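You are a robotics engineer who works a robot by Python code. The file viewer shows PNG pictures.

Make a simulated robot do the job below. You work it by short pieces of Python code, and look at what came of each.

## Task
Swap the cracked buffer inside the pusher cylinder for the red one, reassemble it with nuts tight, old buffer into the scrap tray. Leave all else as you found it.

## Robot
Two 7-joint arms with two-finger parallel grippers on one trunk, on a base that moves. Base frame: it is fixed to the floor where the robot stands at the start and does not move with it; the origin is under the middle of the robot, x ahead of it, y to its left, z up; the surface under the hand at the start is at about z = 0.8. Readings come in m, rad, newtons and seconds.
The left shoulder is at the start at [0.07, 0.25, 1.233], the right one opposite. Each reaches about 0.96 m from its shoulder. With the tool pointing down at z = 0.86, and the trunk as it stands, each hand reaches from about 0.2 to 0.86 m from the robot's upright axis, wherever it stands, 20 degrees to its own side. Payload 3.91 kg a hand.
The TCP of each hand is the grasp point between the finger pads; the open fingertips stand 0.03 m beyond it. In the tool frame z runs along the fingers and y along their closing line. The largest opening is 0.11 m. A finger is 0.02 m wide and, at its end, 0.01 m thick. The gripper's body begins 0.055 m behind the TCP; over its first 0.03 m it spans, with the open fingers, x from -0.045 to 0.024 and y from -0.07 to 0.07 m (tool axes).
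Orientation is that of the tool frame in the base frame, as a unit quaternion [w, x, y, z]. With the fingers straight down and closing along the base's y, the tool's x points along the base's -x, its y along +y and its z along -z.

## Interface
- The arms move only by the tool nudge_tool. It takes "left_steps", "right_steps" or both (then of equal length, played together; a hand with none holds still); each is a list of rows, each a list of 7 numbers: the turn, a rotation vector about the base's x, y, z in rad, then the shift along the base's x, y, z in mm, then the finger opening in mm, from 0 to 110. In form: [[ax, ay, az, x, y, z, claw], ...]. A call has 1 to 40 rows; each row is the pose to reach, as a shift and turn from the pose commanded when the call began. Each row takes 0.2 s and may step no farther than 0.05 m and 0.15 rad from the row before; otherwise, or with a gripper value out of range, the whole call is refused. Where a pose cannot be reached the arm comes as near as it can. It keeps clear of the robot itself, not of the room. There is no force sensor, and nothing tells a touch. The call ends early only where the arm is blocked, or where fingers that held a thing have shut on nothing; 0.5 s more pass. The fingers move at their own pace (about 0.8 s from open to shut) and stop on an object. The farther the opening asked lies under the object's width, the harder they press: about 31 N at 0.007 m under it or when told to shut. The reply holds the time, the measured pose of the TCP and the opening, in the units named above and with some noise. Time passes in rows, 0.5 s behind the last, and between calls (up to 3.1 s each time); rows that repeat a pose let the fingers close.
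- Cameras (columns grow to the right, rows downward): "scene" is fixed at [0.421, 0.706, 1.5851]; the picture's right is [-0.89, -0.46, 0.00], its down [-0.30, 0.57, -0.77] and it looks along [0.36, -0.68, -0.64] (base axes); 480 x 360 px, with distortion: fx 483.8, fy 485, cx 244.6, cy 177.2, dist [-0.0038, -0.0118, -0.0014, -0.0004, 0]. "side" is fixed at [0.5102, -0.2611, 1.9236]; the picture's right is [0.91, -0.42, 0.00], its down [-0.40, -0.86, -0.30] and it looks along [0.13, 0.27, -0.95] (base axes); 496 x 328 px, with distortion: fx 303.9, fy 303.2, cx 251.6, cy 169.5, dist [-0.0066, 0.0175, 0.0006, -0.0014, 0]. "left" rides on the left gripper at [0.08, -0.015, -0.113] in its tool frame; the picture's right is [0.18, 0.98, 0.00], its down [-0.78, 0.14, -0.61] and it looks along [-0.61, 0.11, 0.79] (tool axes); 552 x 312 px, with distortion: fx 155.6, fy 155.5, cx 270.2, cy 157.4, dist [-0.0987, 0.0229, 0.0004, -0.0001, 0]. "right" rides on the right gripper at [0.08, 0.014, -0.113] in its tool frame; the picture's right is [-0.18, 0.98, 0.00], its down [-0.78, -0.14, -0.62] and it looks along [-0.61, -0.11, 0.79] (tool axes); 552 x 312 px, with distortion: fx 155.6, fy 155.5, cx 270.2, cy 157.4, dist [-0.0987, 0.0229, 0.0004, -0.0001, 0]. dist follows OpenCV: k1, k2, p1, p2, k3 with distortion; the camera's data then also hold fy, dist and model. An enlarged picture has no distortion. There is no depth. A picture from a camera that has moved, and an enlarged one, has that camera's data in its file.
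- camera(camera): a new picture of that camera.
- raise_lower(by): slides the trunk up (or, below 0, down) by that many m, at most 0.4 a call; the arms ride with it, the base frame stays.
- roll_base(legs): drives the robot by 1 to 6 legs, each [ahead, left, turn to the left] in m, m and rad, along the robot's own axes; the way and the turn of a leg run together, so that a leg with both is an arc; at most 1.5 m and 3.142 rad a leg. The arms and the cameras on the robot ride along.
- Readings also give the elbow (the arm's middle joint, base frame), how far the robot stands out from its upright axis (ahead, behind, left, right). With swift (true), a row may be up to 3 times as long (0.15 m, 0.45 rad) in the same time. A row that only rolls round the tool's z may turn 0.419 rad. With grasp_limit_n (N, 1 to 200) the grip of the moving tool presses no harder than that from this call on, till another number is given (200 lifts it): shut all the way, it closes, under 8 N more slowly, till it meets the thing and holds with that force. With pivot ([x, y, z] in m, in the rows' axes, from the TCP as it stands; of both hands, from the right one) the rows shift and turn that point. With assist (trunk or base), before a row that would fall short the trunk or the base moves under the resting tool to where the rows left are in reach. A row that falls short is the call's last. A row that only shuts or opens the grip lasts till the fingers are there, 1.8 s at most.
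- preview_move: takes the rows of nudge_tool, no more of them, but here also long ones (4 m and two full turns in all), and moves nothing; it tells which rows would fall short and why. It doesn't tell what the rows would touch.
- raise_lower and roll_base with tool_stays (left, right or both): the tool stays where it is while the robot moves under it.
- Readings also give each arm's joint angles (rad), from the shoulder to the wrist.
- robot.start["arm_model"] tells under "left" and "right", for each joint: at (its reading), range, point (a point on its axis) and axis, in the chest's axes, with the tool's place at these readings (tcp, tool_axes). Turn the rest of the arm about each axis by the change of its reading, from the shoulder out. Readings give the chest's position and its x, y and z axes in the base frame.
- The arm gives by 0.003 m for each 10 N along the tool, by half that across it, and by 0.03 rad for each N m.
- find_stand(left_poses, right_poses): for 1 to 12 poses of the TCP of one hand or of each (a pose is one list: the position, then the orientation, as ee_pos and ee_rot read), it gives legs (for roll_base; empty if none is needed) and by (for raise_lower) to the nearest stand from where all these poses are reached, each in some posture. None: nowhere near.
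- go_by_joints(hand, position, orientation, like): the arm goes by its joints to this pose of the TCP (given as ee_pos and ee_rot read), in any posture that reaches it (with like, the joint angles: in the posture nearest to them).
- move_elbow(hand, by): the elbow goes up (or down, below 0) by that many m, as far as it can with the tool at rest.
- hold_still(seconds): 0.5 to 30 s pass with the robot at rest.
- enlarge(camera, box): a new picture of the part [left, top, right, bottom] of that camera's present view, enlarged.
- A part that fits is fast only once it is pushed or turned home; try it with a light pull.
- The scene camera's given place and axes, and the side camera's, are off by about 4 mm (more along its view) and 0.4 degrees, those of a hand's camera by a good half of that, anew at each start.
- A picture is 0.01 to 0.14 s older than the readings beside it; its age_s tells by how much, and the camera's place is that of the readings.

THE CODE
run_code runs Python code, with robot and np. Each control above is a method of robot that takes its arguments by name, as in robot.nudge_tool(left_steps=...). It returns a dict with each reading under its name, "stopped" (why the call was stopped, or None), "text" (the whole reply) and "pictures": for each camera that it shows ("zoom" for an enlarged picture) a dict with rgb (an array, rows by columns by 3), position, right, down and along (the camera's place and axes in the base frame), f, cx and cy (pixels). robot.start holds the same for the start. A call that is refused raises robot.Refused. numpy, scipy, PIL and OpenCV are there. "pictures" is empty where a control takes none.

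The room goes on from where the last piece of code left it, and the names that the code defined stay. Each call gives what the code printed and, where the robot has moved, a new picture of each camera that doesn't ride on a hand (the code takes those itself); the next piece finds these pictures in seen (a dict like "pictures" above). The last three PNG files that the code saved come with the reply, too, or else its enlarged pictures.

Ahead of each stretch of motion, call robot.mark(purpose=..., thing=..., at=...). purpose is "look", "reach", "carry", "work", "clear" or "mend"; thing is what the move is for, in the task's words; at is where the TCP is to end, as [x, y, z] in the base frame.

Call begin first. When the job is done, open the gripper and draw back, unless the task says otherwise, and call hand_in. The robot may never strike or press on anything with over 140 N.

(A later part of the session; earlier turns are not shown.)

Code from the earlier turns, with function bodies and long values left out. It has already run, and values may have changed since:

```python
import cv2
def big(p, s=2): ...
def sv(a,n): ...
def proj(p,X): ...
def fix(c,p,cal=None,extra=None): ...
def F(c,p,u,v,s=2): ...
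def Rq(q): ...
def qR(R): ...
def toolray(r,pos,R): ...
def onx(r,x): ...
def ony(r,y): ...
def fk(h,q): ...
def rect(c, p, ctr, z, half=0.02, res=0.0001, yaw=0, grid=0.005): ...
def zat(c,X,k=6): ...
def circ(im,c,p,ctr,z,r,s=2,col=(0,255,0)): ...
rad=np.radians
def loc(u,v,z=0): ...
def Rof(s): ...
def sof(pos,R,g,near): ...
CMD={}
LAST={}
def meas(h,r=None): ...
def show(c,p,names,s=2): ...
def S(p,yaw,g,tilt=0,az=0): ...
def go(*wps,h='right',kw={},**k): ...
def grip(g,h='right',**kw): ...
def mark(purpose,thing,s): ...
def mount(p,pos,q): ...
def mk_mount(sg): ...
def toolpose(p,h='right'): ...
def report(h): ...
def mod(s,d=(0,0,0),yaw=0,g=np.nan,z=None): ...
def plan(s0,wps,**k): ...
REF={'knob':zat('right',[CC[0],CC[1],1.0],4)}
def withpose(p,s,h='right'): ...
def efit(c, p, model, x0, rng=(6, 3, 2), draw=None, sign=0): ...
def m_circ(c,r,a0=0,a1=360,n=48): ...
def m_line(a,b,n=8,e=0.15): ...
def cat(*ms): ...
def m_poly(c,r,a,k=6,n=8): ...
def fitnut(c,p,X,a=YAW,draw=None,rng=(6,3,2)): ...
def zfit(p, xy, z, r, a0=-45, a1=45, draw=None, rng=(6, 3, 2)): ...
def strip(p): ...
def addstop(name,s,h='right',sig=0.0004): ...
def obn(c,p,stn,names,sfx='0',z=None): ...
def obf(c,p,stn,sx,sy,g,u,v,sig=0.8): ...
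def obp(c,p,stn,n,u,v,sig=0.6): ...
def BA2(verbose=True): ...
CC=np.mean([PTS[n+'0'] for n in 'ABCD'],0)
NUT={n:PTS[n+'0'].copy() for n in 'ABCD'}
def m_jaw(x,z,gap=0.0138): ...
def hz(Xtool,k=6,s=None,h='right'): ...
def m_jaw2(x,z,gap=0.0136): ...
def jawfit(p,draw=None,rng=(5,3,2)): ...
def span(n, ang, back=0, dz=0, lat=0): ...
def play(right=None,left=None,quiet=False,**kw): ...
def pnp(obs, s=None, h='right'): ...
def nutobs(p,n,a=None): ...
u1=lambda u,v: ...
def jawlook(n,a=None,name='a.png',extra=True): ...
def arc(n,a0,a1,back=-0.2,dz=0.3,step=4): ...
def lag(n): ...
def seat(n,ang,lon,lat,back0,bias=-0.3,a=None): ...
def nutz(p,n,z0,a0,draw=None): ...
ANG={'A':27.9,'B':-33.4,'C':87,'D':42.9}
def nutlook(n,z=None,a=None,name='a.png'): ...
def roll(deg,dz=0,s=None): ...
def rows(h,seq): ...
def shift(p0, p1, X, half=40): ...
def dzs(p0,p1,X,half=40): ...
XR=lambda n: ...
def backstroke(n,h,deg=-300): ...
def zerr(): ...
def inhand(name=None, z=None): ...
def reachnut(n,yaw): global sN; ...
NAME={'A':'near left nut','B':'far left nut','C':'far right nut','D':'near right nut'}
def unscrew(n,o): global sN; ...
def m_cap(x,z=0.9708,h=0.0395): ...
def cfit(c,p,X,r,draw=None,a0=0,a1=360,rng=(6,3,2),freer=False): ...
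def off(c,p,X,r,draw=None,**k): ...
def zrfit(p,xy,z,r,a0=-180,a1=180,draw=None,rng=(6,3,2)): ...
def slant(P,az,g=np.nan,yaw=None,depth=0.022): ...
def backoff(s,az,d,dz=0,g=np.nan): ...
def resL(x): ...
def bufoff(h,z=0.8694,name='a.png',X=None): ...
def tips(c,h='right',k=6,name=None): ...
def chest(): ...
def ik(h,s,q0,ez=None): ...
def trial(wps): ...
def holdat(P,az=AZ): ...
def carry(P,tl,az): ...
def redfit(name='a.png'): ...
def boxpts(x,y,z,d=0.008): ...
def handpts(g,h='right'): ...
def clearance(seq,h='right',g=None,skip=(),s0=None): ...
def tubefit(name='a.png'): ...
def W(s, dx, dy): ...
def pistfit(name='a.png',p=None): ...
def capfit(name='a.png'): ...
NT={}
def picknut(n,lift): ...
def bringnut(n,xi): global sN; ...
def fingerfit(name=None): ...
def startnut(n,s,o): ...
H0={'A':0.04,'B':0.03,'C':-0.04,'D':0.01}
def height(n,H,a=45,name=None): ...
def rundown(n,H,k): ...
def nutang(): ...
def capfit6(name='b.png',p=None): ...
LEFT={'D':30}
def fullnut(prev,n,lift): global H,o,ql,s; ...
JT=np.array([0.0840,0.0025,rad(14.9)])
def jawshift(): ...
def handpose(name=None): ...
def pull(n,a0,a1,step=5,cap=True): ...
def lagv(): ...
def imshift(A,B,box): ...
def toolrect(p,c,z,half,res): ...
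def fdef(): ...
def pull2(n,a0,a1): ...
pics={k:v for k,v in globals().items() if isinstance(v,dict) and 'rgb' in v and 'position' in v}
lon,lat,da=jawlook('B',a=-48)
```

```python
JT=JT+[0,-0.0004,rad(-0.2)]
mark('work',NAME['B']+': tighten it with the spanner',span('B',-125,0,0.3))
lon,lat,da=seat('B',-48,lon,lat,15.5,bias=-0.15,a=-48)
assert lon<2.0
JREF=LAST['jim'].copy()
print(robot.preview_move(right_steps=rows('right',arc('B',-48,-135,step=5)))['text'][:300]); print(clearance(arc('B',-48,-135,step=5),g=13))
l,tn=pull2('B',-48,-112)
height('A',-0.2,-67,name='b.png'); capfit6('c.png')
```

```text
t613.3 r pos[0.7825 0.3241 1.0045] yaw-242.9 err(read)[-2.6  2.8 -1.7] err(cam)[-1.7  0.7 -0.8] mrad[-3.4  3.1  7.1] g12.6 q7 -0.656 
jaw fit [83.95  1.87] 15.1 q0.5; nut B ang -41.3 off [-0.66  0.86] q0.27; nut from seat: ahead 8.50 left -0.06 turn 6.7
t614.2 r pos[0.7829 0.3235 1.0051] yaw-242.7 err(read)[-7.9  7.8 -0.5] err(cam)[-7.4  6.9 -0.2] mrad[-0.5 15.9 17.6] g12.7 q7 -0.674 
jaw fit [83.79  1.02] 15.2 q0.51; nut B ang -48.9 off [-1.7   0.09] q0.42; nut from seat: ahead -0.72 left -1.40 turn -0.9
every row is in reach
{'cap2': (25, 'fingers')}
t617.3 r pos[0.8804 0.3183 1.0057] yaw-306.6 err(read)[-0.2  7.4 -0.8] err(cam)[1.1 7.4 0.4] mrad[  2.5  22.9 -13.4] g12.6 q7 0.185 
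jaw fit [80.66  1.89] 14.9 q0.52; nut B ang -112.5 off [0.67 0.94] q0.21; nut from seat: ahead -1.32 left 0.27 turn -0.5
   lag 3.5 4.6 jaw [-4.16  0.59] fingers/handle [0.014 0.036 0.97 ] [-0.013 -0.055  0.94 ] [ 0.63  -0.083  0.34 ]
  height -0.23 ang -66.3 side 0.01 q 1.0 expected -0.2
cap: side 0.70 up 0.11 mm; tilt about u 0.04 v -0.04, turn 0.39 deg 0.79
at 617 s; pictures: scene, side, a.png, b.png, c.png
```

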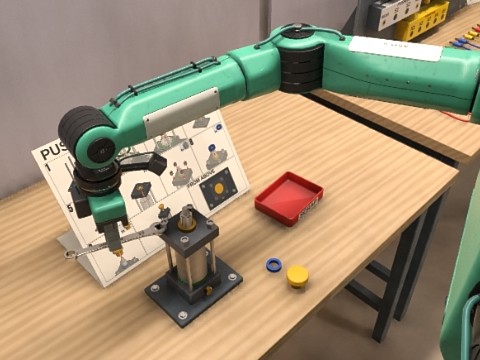

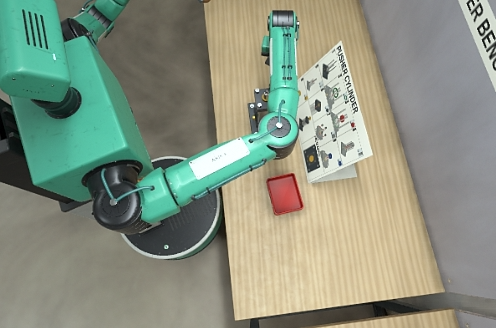

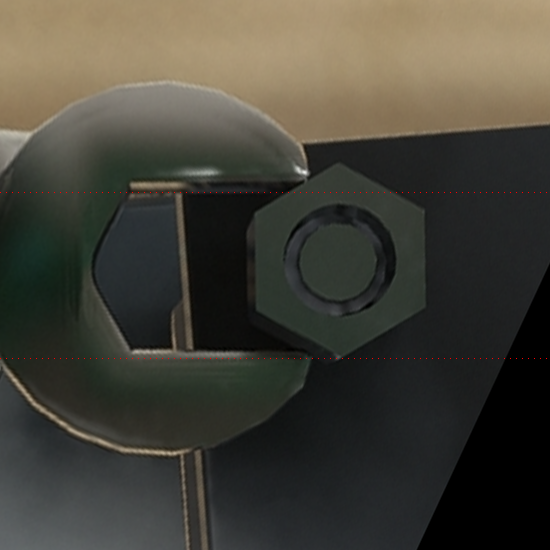

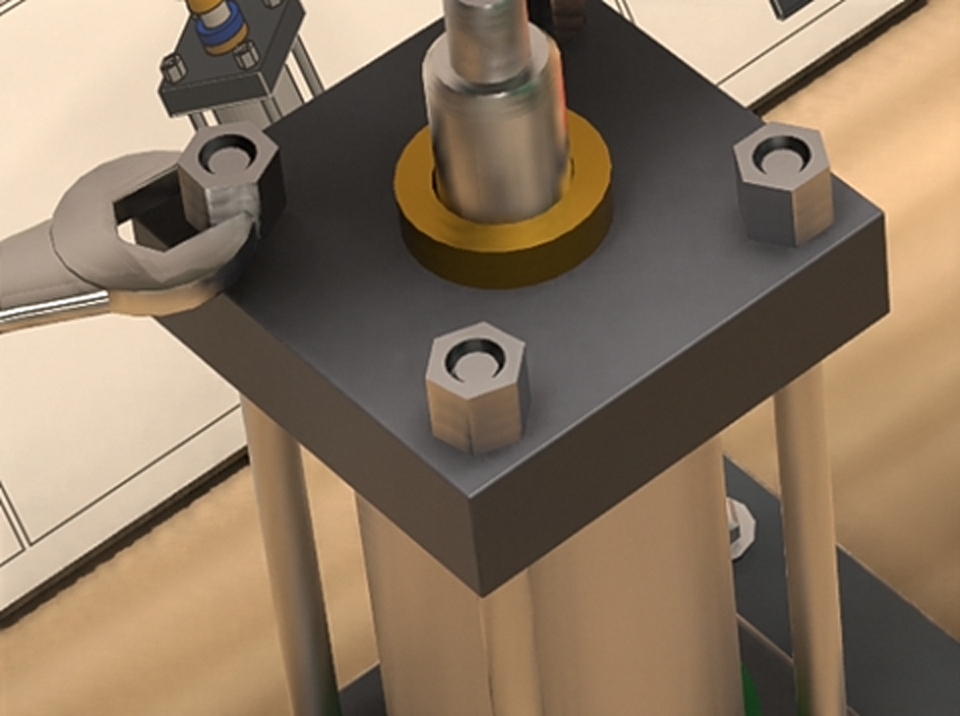

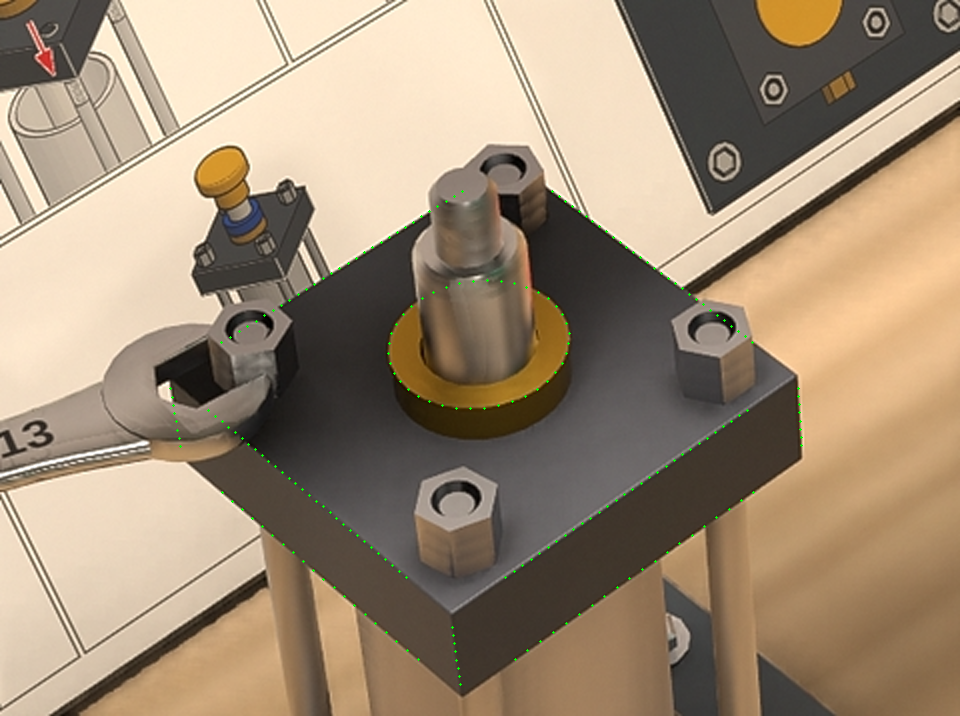

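```python
z=height('B',0,-82); aB=float(z[1]); assert z[3]>0.6 and -90<aB<-75
JT=JT+[-0.0030,-0.0003,0]
mark('mend','spanner on '+NAME['B'],span('B',aB,0,0.3))
go((span('B',-112,20,0.3),10),span('B',-102,21,0.3),span('B',-92,21,0.3),span('B',aB,20,0.3),(span('B',aB,15.5,0.3),4),v=20,blend=0.004)
lon,lat,da=jawlook('B',a=aB)
sv(big(zat('scene',NUT['B'],6)),'b.png'); sv(big(zat('left',CMD['right'][:3]+[0,-0.03,-0.03],5)),'c.png'); height('B',0,aB)
```

```text
height -0.06 ang -80.4 side 0.02 q 0.94 expected 0
t619.5 r pos[0.8329 0.3386 1.0035] yaw-275.1 err(read)[0.  0.3 0.1] err(cam)[-0.8 -0.  -1.8] mrad[0.4 0.9 1.4] g12.6 q7 -0.237 
jaw fit [80.85  1.95] 15.8 q0.33; nut B ang -81.2 off [-0.23 -0.45] q0.85; nut from seat: ahead 15.91 left -0.30 turn -0.8
  height -0.06 ang -80.6 side 0.03 q 0.94 expected 0
at 619 s; pictures: scene, side, a.png, b.png, c.png
```

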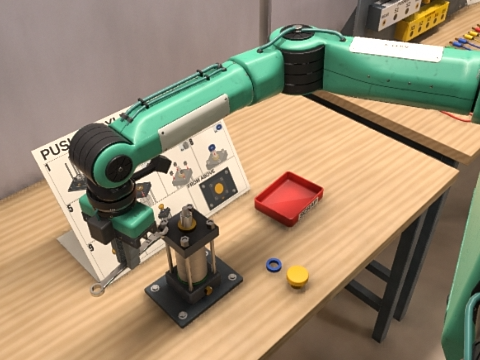

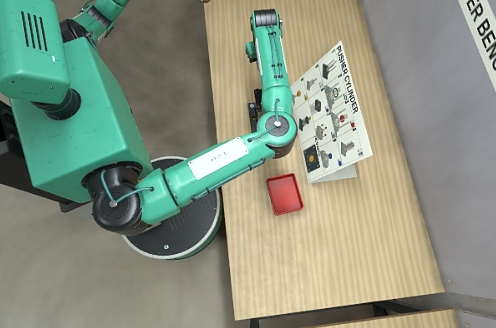

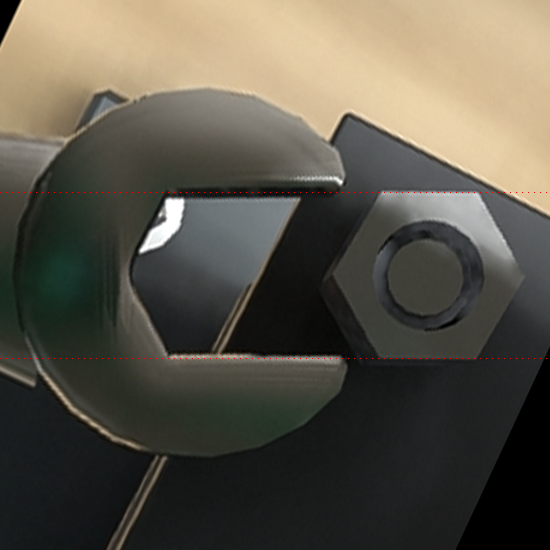

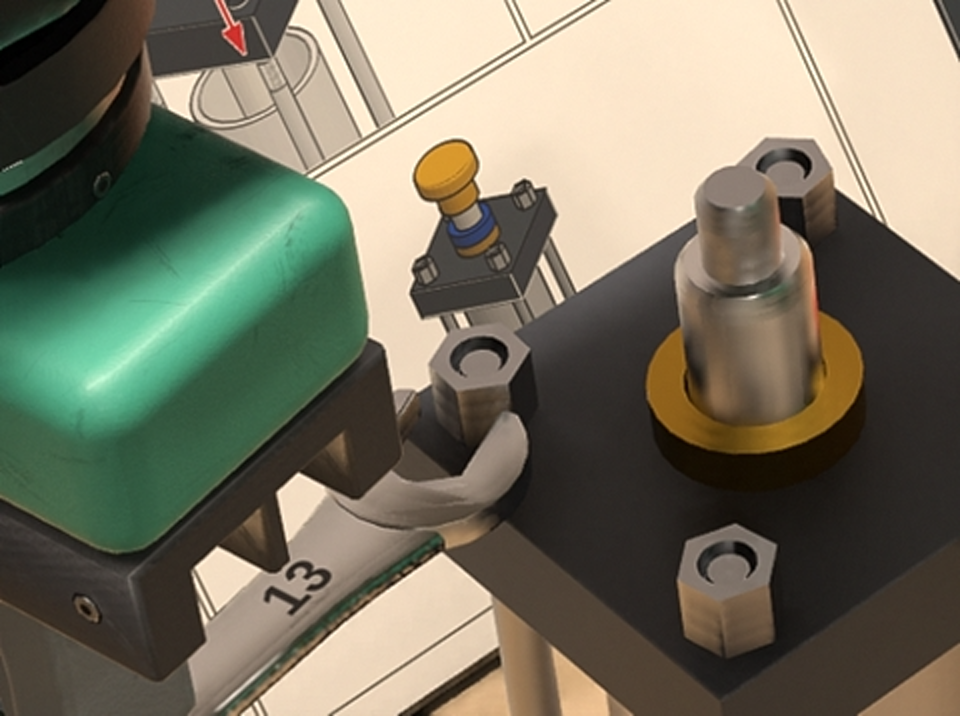

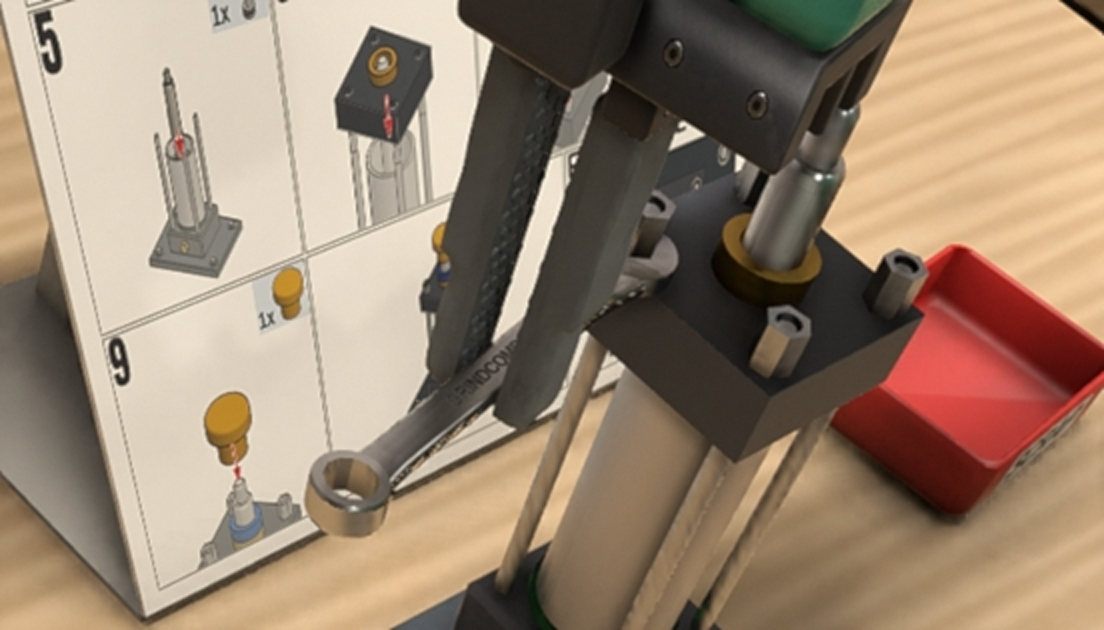

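```python
DZ=1.7; aB=-80.6
go(span('B',aB,13.7,DZ,-0.7),v=3)
lon,lat,da=jawlook('B',a=aB)
def jcrop(name='b.png'):
    im=LAST['jim'][150:400,230:480].astype(float); im=(np.clip(im/255,0,1)**0.55*255).astype(np.uint8); sv(cv2.resize(im,None,fx=3,fy=3,interpolation=cv2.INTER_CUBIC),name)
jcrop(); sv(big(zat('scene',NUT['B'],6)),'c.png')
```

```text
t620.2 r pos[0.833  0.3369 1.0063] yaw-275.1 err(read)[-0.6 -1.  -0.9] err(cam)[-0.6  0.2 -0.4] mrad[ 3.1 -0.6  2.2] g12.6 q7 -0.236 
jaw fit [80.91  2.17] 14.1 q0.5; nut B ang -81.4 off [-0.58 -0.01] q0.94; nut from seat: ahead 13.62 left 0.12 turn -0.8
at 620 s; pictures: scene, side, a.png, b.png, c.png
```

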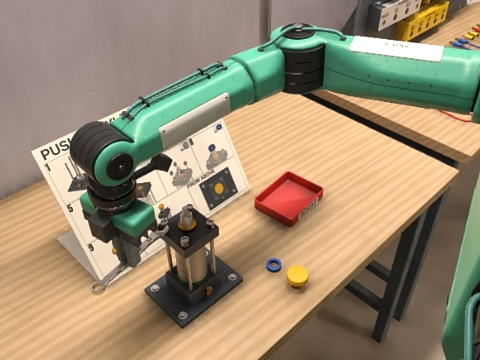

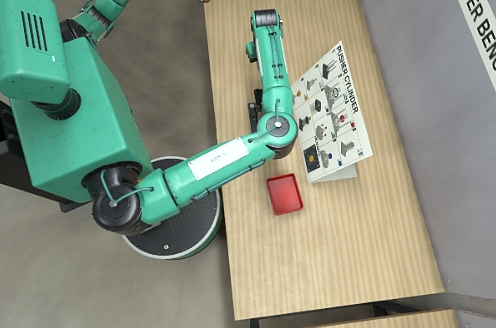

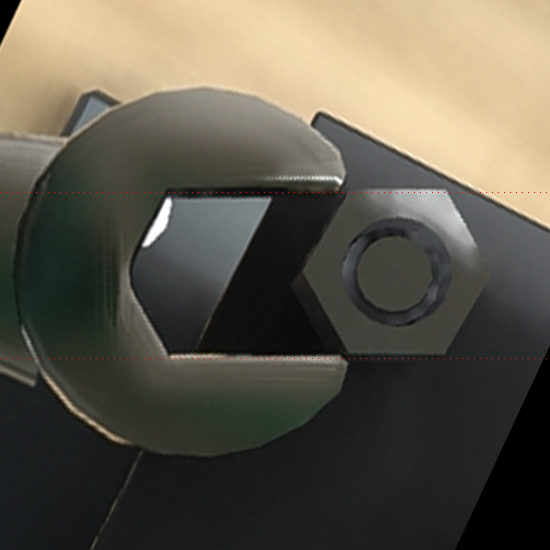

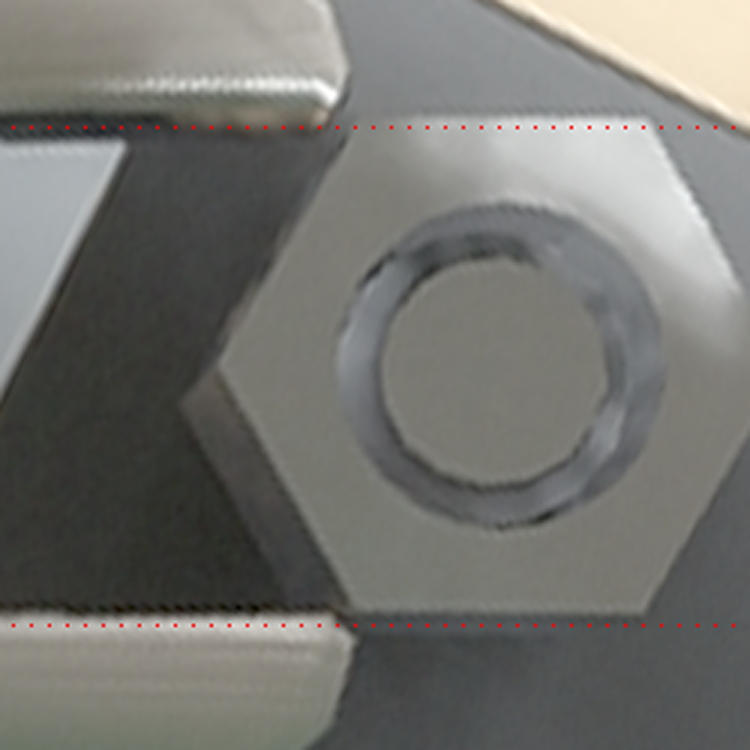

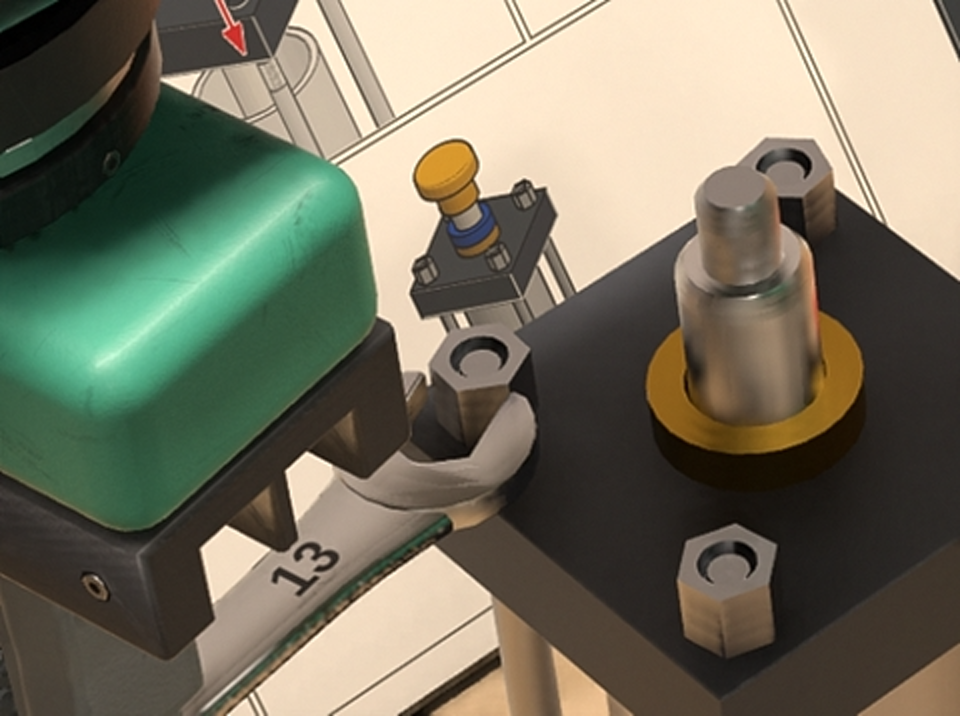

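```python
go(span('B',aB,13.5,DZ,-1.25),span('B',aB,10.3,DZ,-1.25),v=2,blend=0)
lon,lat,da=jawlook('B',a=aB); jcrop()
```

```text
t621.1 r pos[0.8333 0.3322 1.0057] yaw-275.2 err(read)[-0.4  0.  -1.3] err(cam)[-0.3 -1.  -1. ] mrad[2.5 0.4 2. ] g12.6 q7 -0.237 
jaw fit [80.8   2.02] 17.5 q0.43; nut B ang -80.9 off [-0.74 -0.2 ] q0.62; nut from seat: ahead 10.38 left 0.49 turn -0.3
at 621 s; pictures: scene, side, a.png, b.png
```

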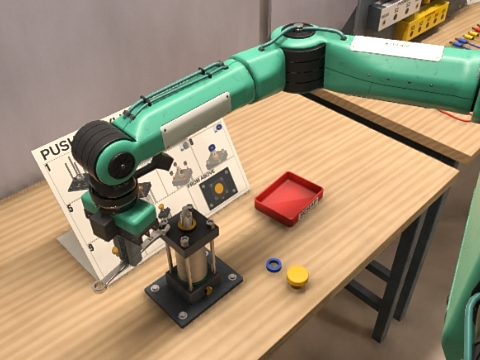

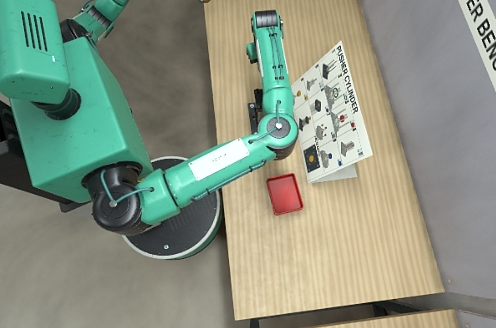

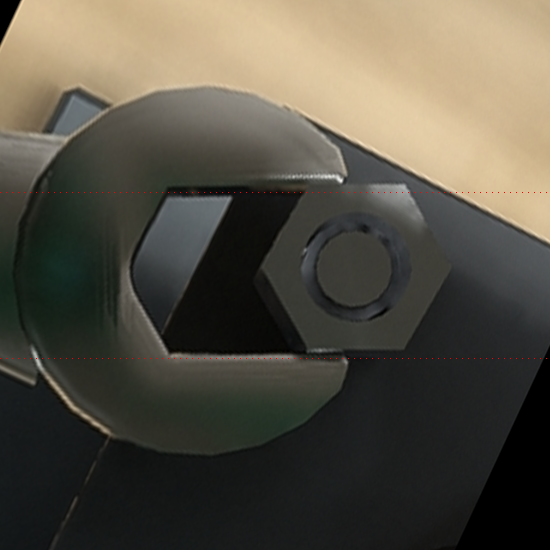

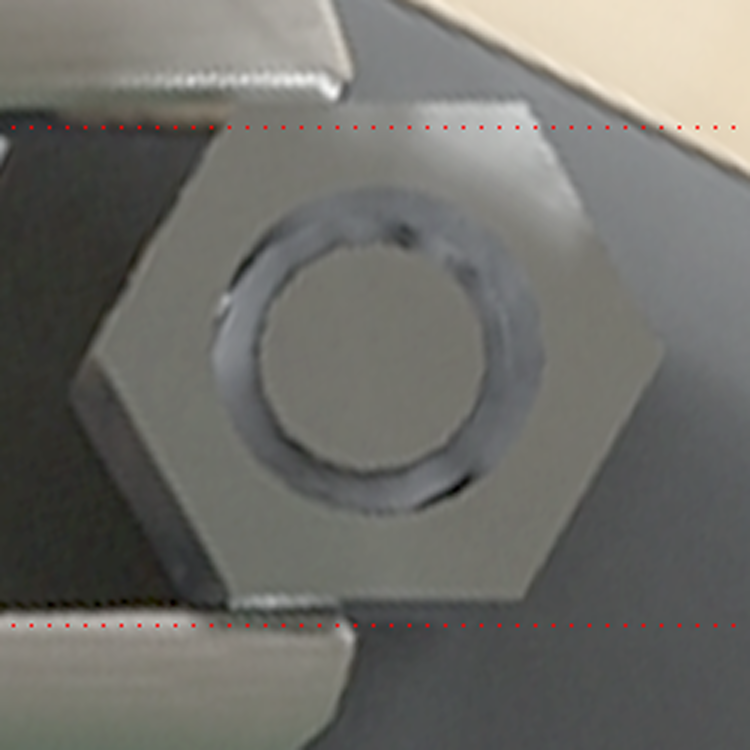

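```python
_span=span; ZOFF=1.4
def span(n,ang,back=0,dz=0,lat=0): return _span(n,ang,back,dz+ZOFF,lat)
JT=JT+[-0.0002,0.0005,0]
def along():
    s=CMD['right']; al=s[3]+np.pi+JT[2]; t=np.array([np.cos(al),np.sin(al)]); return ((meas('right')[:2]+LAST['right'][:2])/2-s[:2])@t*1000
go(span('B',aB,0.2,0.3,-0.6),v=4); print('along',along())
lon,lat,da=jawlook('B',a=aB); JREF=LAST['jim'].copy(); sv(JREF,'c.png')
assert along()>-2.5 and lon<1.8
mark('work',NAME['B']+': tighten it with the spanner',span('B',-125,0,0.3))
l,tn=pull2('B',aB,-115); height('B',-0.1,-110,name='b.png'); capfit6(None)
```

```text
t622.2 r pos[0.8363 0.3231 1.0055] yaw-275.1 err(read)[-0.3  0.4 -1.3] err(cam)[ 0.9 -0.1 -1.2] mrad[ 3.4 -0.6 -0.2] g12.6 q7 -0.241 
along -0.10565338183119413
jaw fit [80.4   2.11] 14.8 q0.49; nut B ang -80.4 off [-0.79 -0.54] q0.5; nut from seat: ahead 0.61 left -0.27 turn 0.2
t624.0 r pos[0.8795 0.3074 1.0069] yaw-309.2 err(read)[-1.5  1.  -0.5] err(cam)[-1.1  1.4  0.2] mrad[9.6 1.8 0.1] g12.7 q7 0.223 
jaw fit [81.43  3.43] 16.1 q0.45; nut B ang -110.5 off [ 0.39 -1.29] q0.52; nut from seat: ahead 0.81 left 0.89 turn 4.5
   lag 1.7 1.8 jaw [0.15 0.93] fingers/handle [0.021 0.047 0.95 ] [ 0.006 -0.034  0.95 ] [0.797 0.074 0.36 ]
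  height -0.05 ang -110.0 side 0.05 q 0.94 expected -0.1
cap: side 0.70 up 0.12 mm; tilt about u 0.08 v -0.03, turn 0.39 deg 0.83
at 624 s; pictures: scene, side, c.png, a.png, b.png
```

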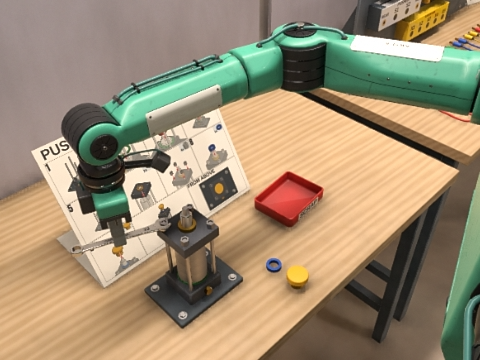

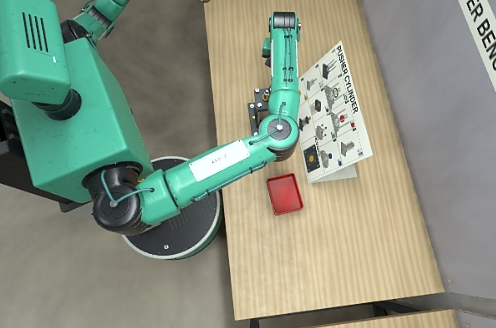

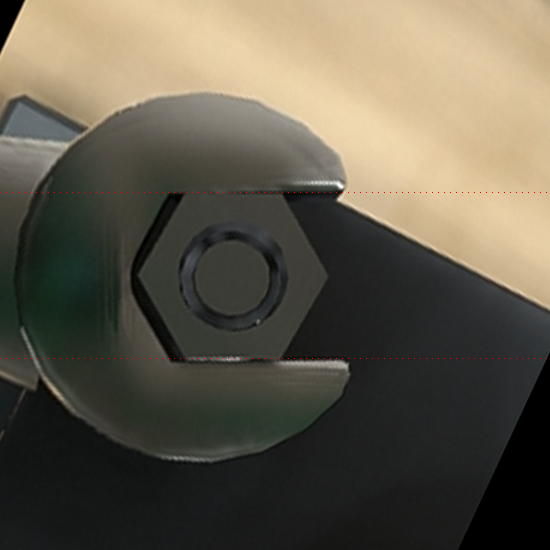

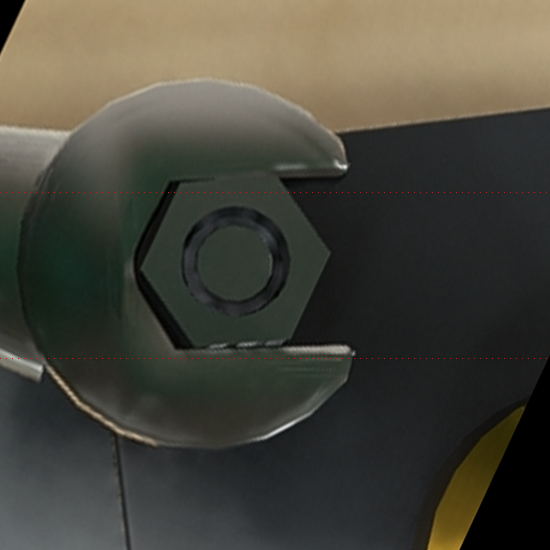

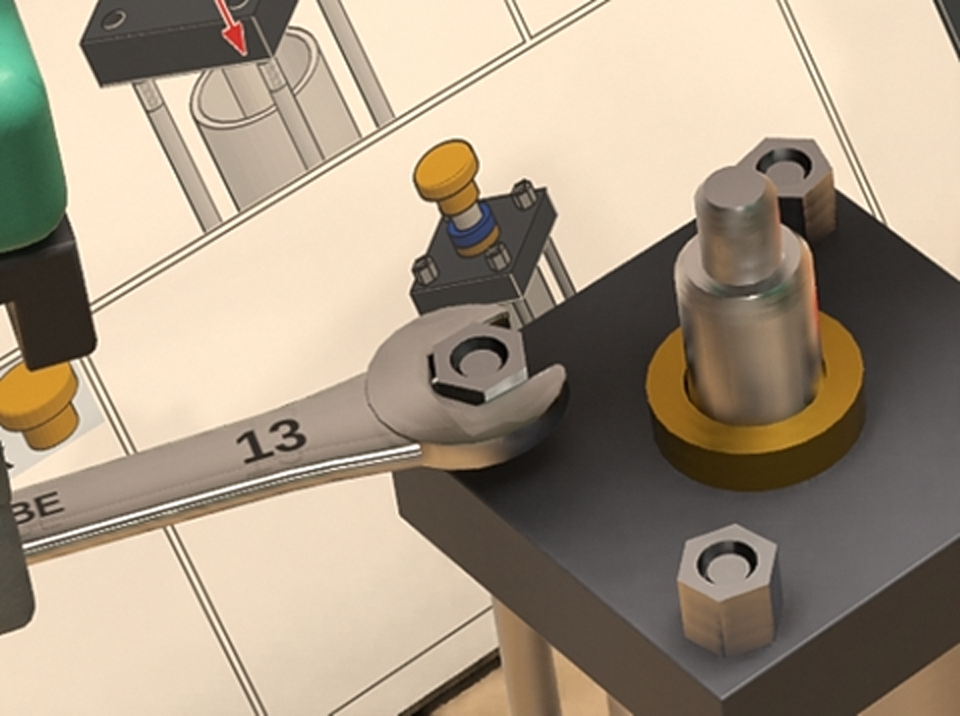

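```python
l,tn=pull2('B',-115,-125); z=height('B',-0.1,-120,name='b.png'); capfit6(None)
for n,an in (('A',-67),('C',24.6),('D',12)): height(n,0,an)
aB=float(z[1])
wps=[(span('B',aB,0.2,0.3),8),(span('B',aB,9,0.3),6),(span('B',aB,19,3),12),(span('B',aB+8,26,24),20),span('A',-45,18,26),span('D',6,34,18),(span('D',12,23,0.8),12),(span('D',12,15.3,0.3),5)]
seq=plan(CMD['right'],wps,v=35,blend=0.008)
def jawclear(seq):
    out=[]; seq=[CMD['right']]+list(seq)
    th=np.linspace(0,2*np.pi,30); Pj=np.c_[-0.002+0.0145*np.cos(th),0.0145*np.sin(th)]; Pj=Pj[(np.abs(Pj[:,1])>0.0067)|(Pj[:,0]<0)]
    R=lambda a:np.array([[np.cos(a),-np.sin(a)],[np.sin(a),np.cos(a)]])
    P=np.r_[JT[:2]+Pj@R(JT[2]).T,[(x,y) for x in np.arange(-0.095,0.07,0.005) for y in (-0.008,0.008)]]
    for a,b in zip(seq[:-1],seq[1:]):
        best=(9,'')
        for t in (0.33,0.67,1):
            s=a+(b-a)*t; Q=s[:2]+P@R(s[3]+np.pi).T; zb=s[2]-0.0335
            for nm,(c,r,top) in dict(rod=(CC[:2],0.01,1.019),bush=(CC[:2],0.016,0.979),**{n:(NUT[n][:2],0.0075,0.9831) for n in 'ABCD'}).items():
                d=np.hypot(np.maximum(0,np.linalg.norm(Q-c,axis=1)-r),max(0,zb-top)).min()
                if d<best[0]: best=(d,nm)
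        out.append((round(best[0]*1000),best[1]))
    return out
print(len(seq),jawclear(seq))
```

```text
t624.8 r pos[0.8888 0.2989 1.005 ] yaw-318.7 err(read)[-1.8  2.2 -1.3] err(cam)[-2.1  2.6 -1.7] mrad[16.8  1.3  2.1] g12.7 q7 0.36 
jaw fit [81.39  3.86] 16.0 q0.48; nut B ang -120.0 off [ 0.46 -1.62] q0.56; nut from seat: ahead 0.86 left 1.31 turn 5.0
   lag 3.3 2.8 jaw [0.34 1.41] fingers/handle [-0.005  0.087  0.62 ] [ 0.014 -0.05   0.96 ] [0.592 0.134 0.35 ]
  height -0.03 ang -119.3 side 0.04 q 0.96 expected -0.1
cap: side 0.70 up 0.12 mm; tilt about u 0.09 v -0.02, turn 0.38 deg 0.81
  height -0.22 ang -66.3 side 0.01 q 1.0 expected 0
  height -0.06 ang 24.6 side 0.15 q 0.79 expected 0
  height 0.06 ang 11.8 side 0.03 q 1.0 expected 0
24 [(6, 'B'), (5, 'B'), (2, 'B'), (1, 'B'), (4, 'B'), (10, 'B'), (14, 'B'), (14, 'B'), (14, 'rod'), (12, 'rod'), (12, 'rod'), (15, 'A'), (15, 'A'), (16, 'A'), (15, 'A'), (14, 'A'), (14, 'A'), (11, 'D'), (10, 'D'), (12, 'D'), (16, 'D'), (10, 'D'), (6, 'D'), (3, 'D')]
at 625 s; pictures: scene, side, a.png, b.png
```

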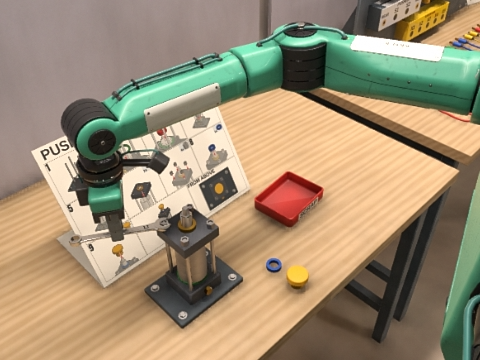

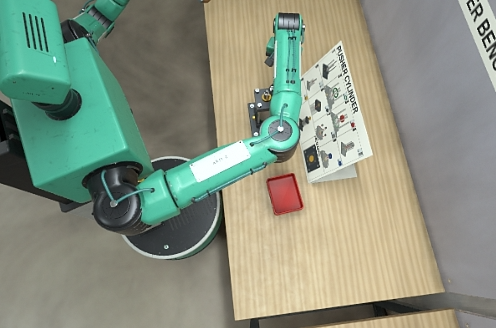

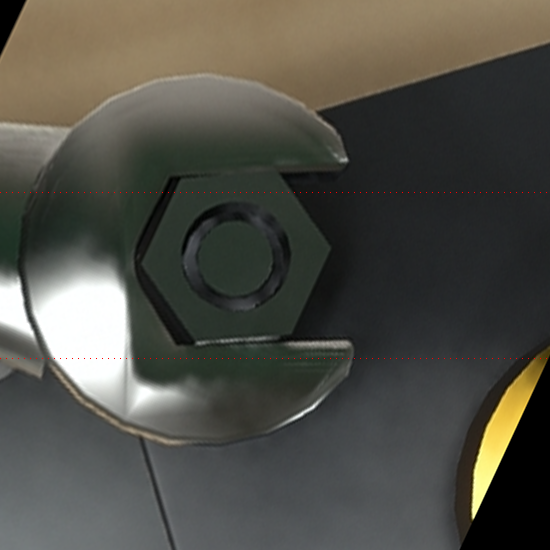

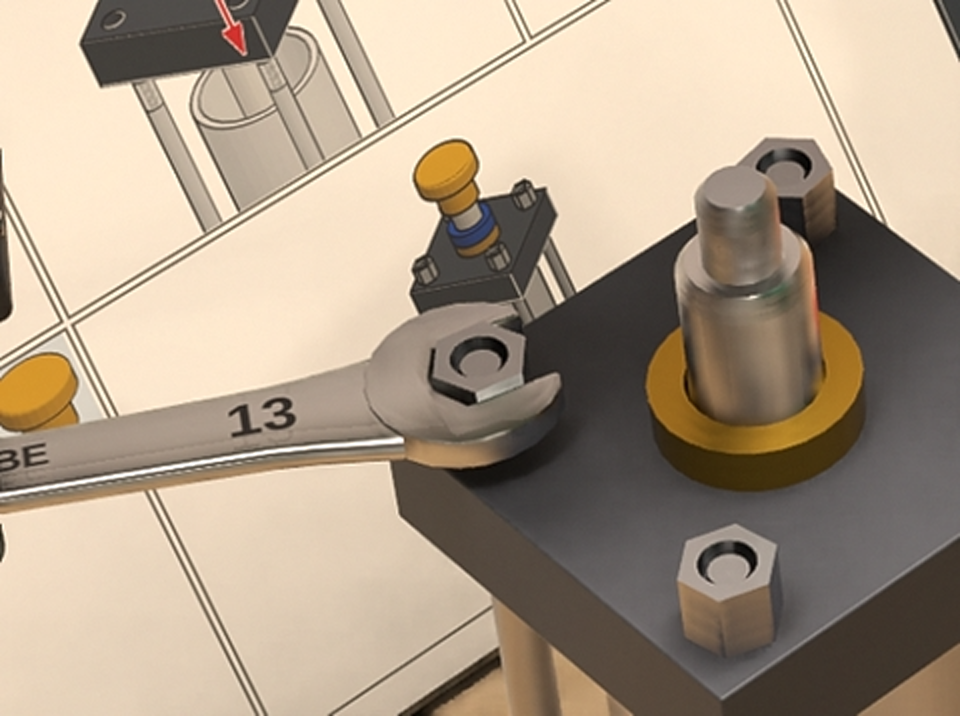

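```python
ANG['B']=aB
wps[4]=span('A',-50,24,28)
seq=plan(CMD['right'],wps,v=35,blend=0.008); print(jawclear(seq))
mark('carry','spanner to '+NAME['D'],span('D',12,0,0.3))
play(right=seq)
lon,lat,da=jawlook('D',a=12); jcrop(); sv(big(zat('scene',NUT['D'],6)),'c.png'); height('B',-0.1,aB)
```

```text
[(6, 'B'), (5, 'B'), (2, 'B'), (1, 'B'), (4, 'B'), (10, 'B'), (15, 'B'), (15, 'B'), (16, 'B'), (16, 'A'), (16, 'A'), (17, 'A'), (17, 'A'), (17, 'A'), (15, 'A'), (15, 'A'), (15, 'D'), (11, 'D'), (11, 'D'), (12, 'D'), (16, 'D'), (10, 'D'), (6, 'D'), (3, 'D')]
t630.0 r pos[0.6618 0.204  1.0047] yaw-182.8 err(read)[-1.  0. -1.] err(cam)[-0.2  0.2 -2. ] mrad[-2.1 -0.3 -0.4] g12.6 q7 -1.435 
jaw fit [79.9   2.35] 16.5 q0.55; nut D ang 12.0 off [ 1.   -0.14] q0.52; nut from seat: ahead 16.25 left -0.35 turn -0.0
  height -0.07 ang -118.7 side 0.04 q 0.98 expected -0.1
at 630 s; pictures: scene, side, a.png, b.png, c.png
```

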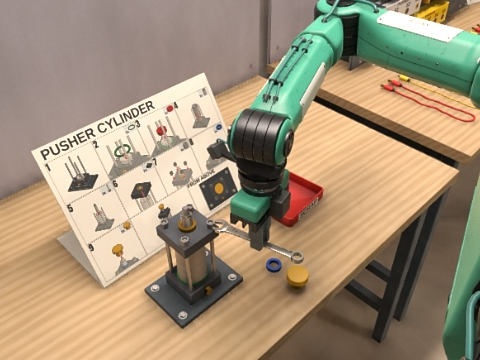

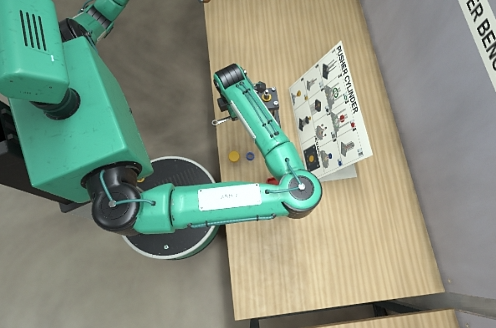

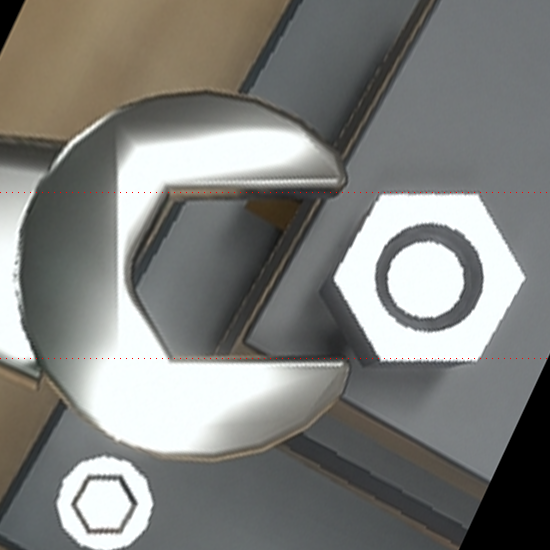

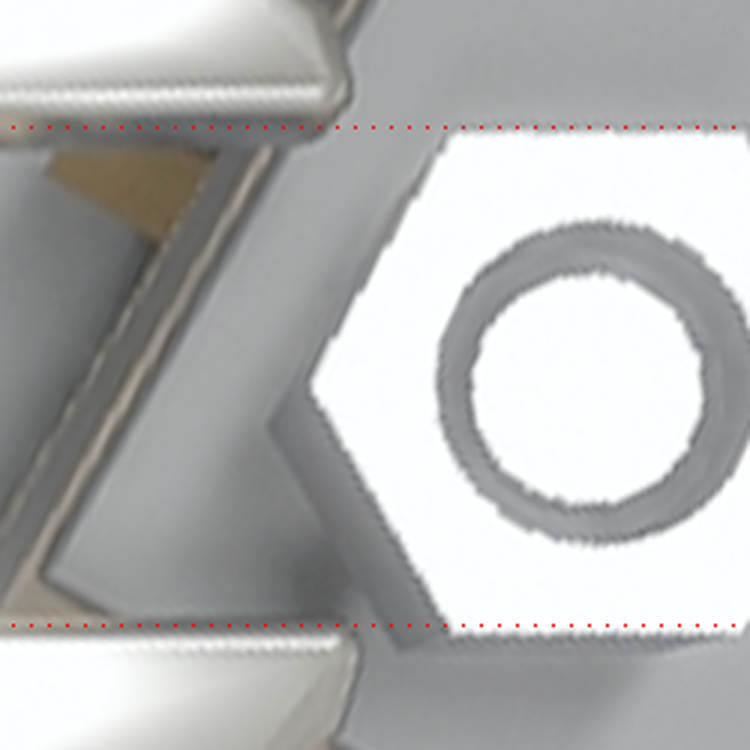

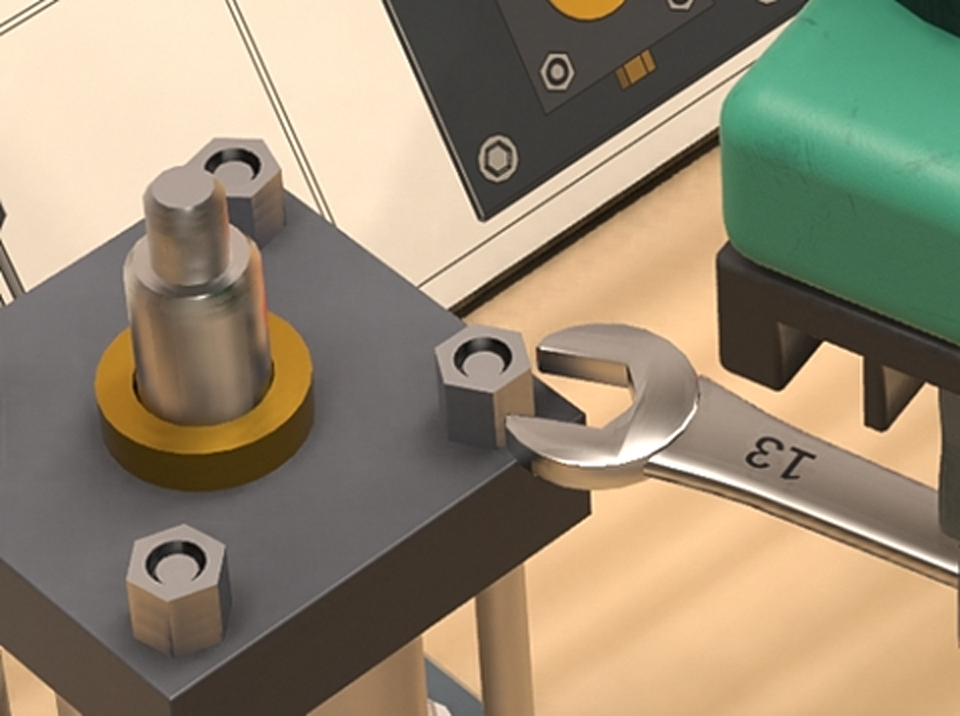

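```python
mark('work',NAME['D']+': tighten it with the spanner',span('D',-55,0,0.3))
go(span('D',12,13.3,0.3,-0.7),span('D',12,9.6,0.3,-0.7),v=2,blend=0)
lon,lat,da=jawlook('D',a=12); jcrop(); print(along())
```

```text
t631.0 r pos[0.6677 0.2044 1.0057] yaw-182.7 err(read)[-2.3 -0.4 -1.3] err(cam)[ 0.1  0.2 -1. ] mrad[-0.4  3.2  2.1] g12.6 q7 -1.452 
jaw fit [79.89  2.36] 17.5 q0.52; nut D ang 11.8 off [ 0.18 -0.28] q0.65; nut from seat: ahead 9.71 left 0.39 turn -0.2
-1.1016035797400707
at 631 s; pictures: scene, side, a.png, b.png
```

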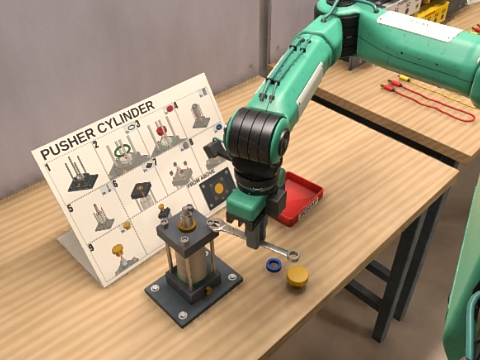

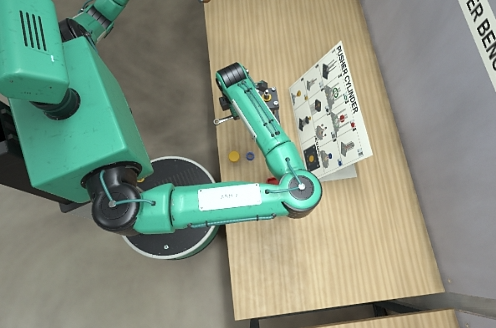

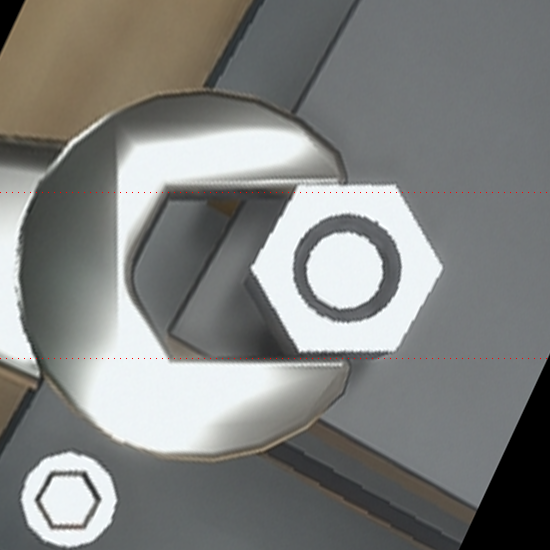

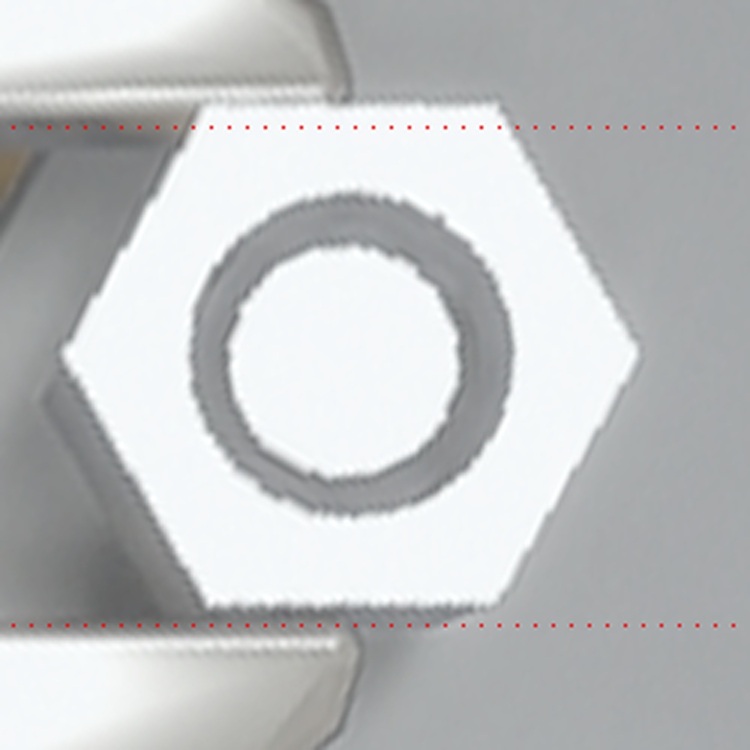

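```python
go(span('D',12,0.0,0.3,-0.3),v=4); print('along',along())
lon,lat,da=jawlook('D',a=12); JREF=LAST['jim'].copy(); sv(JREF,'c.png')
assert along()>-2.8 and lon<1.8
l,tn=pull2('D',12,-48); sv(big(zat('left',[CC[0],CC[1],0.96],6)),'b.png')
```

```text
t632.0 r pos[0.6754 0.2068 1.006 ] yaw-182.7 err(read)[-1.6 -0.3 -0.3] err(cam)[-1.5  0.2 -0.7] mrad[ 0.2  0.7 -0.2] g12.6 q7 -1.473 
along -1.5674797999850931
jaw fit [81.51  2.6 ] 12.8 q0.47; nut D ang 12.6 off [ 0.77 -0.14] q0.44; nut from seat: ahead 0.72 left 0.00 turn 0.6
t634.7 r pos[0.7175 0.2747 1.0059] yaw-242.3 err(read)[-2.9 -1.9 -1. ] err(cam)[-1.2 -1.3 -0.8] mrad[7.7 0.4 0.2] g12.6 q7 -0.496 
jaw fit [81.34  3.59] 19.2 q0.44; nut D ang -43.3 off [ 1.2  -0.18] q0.5; nut from seat: ahead 0.74 left 0.77 turn 4.7
   lag 1.7 3.5 jaw [-0.21  0.84] fingers/handle [-0.024  0.052  0.97 ] [ 0.007 -0.029  0.97 ] [0.68  0.084 0.41 ]
at 635 s; pictures: scene, side, c.png, a.png, b.png
```

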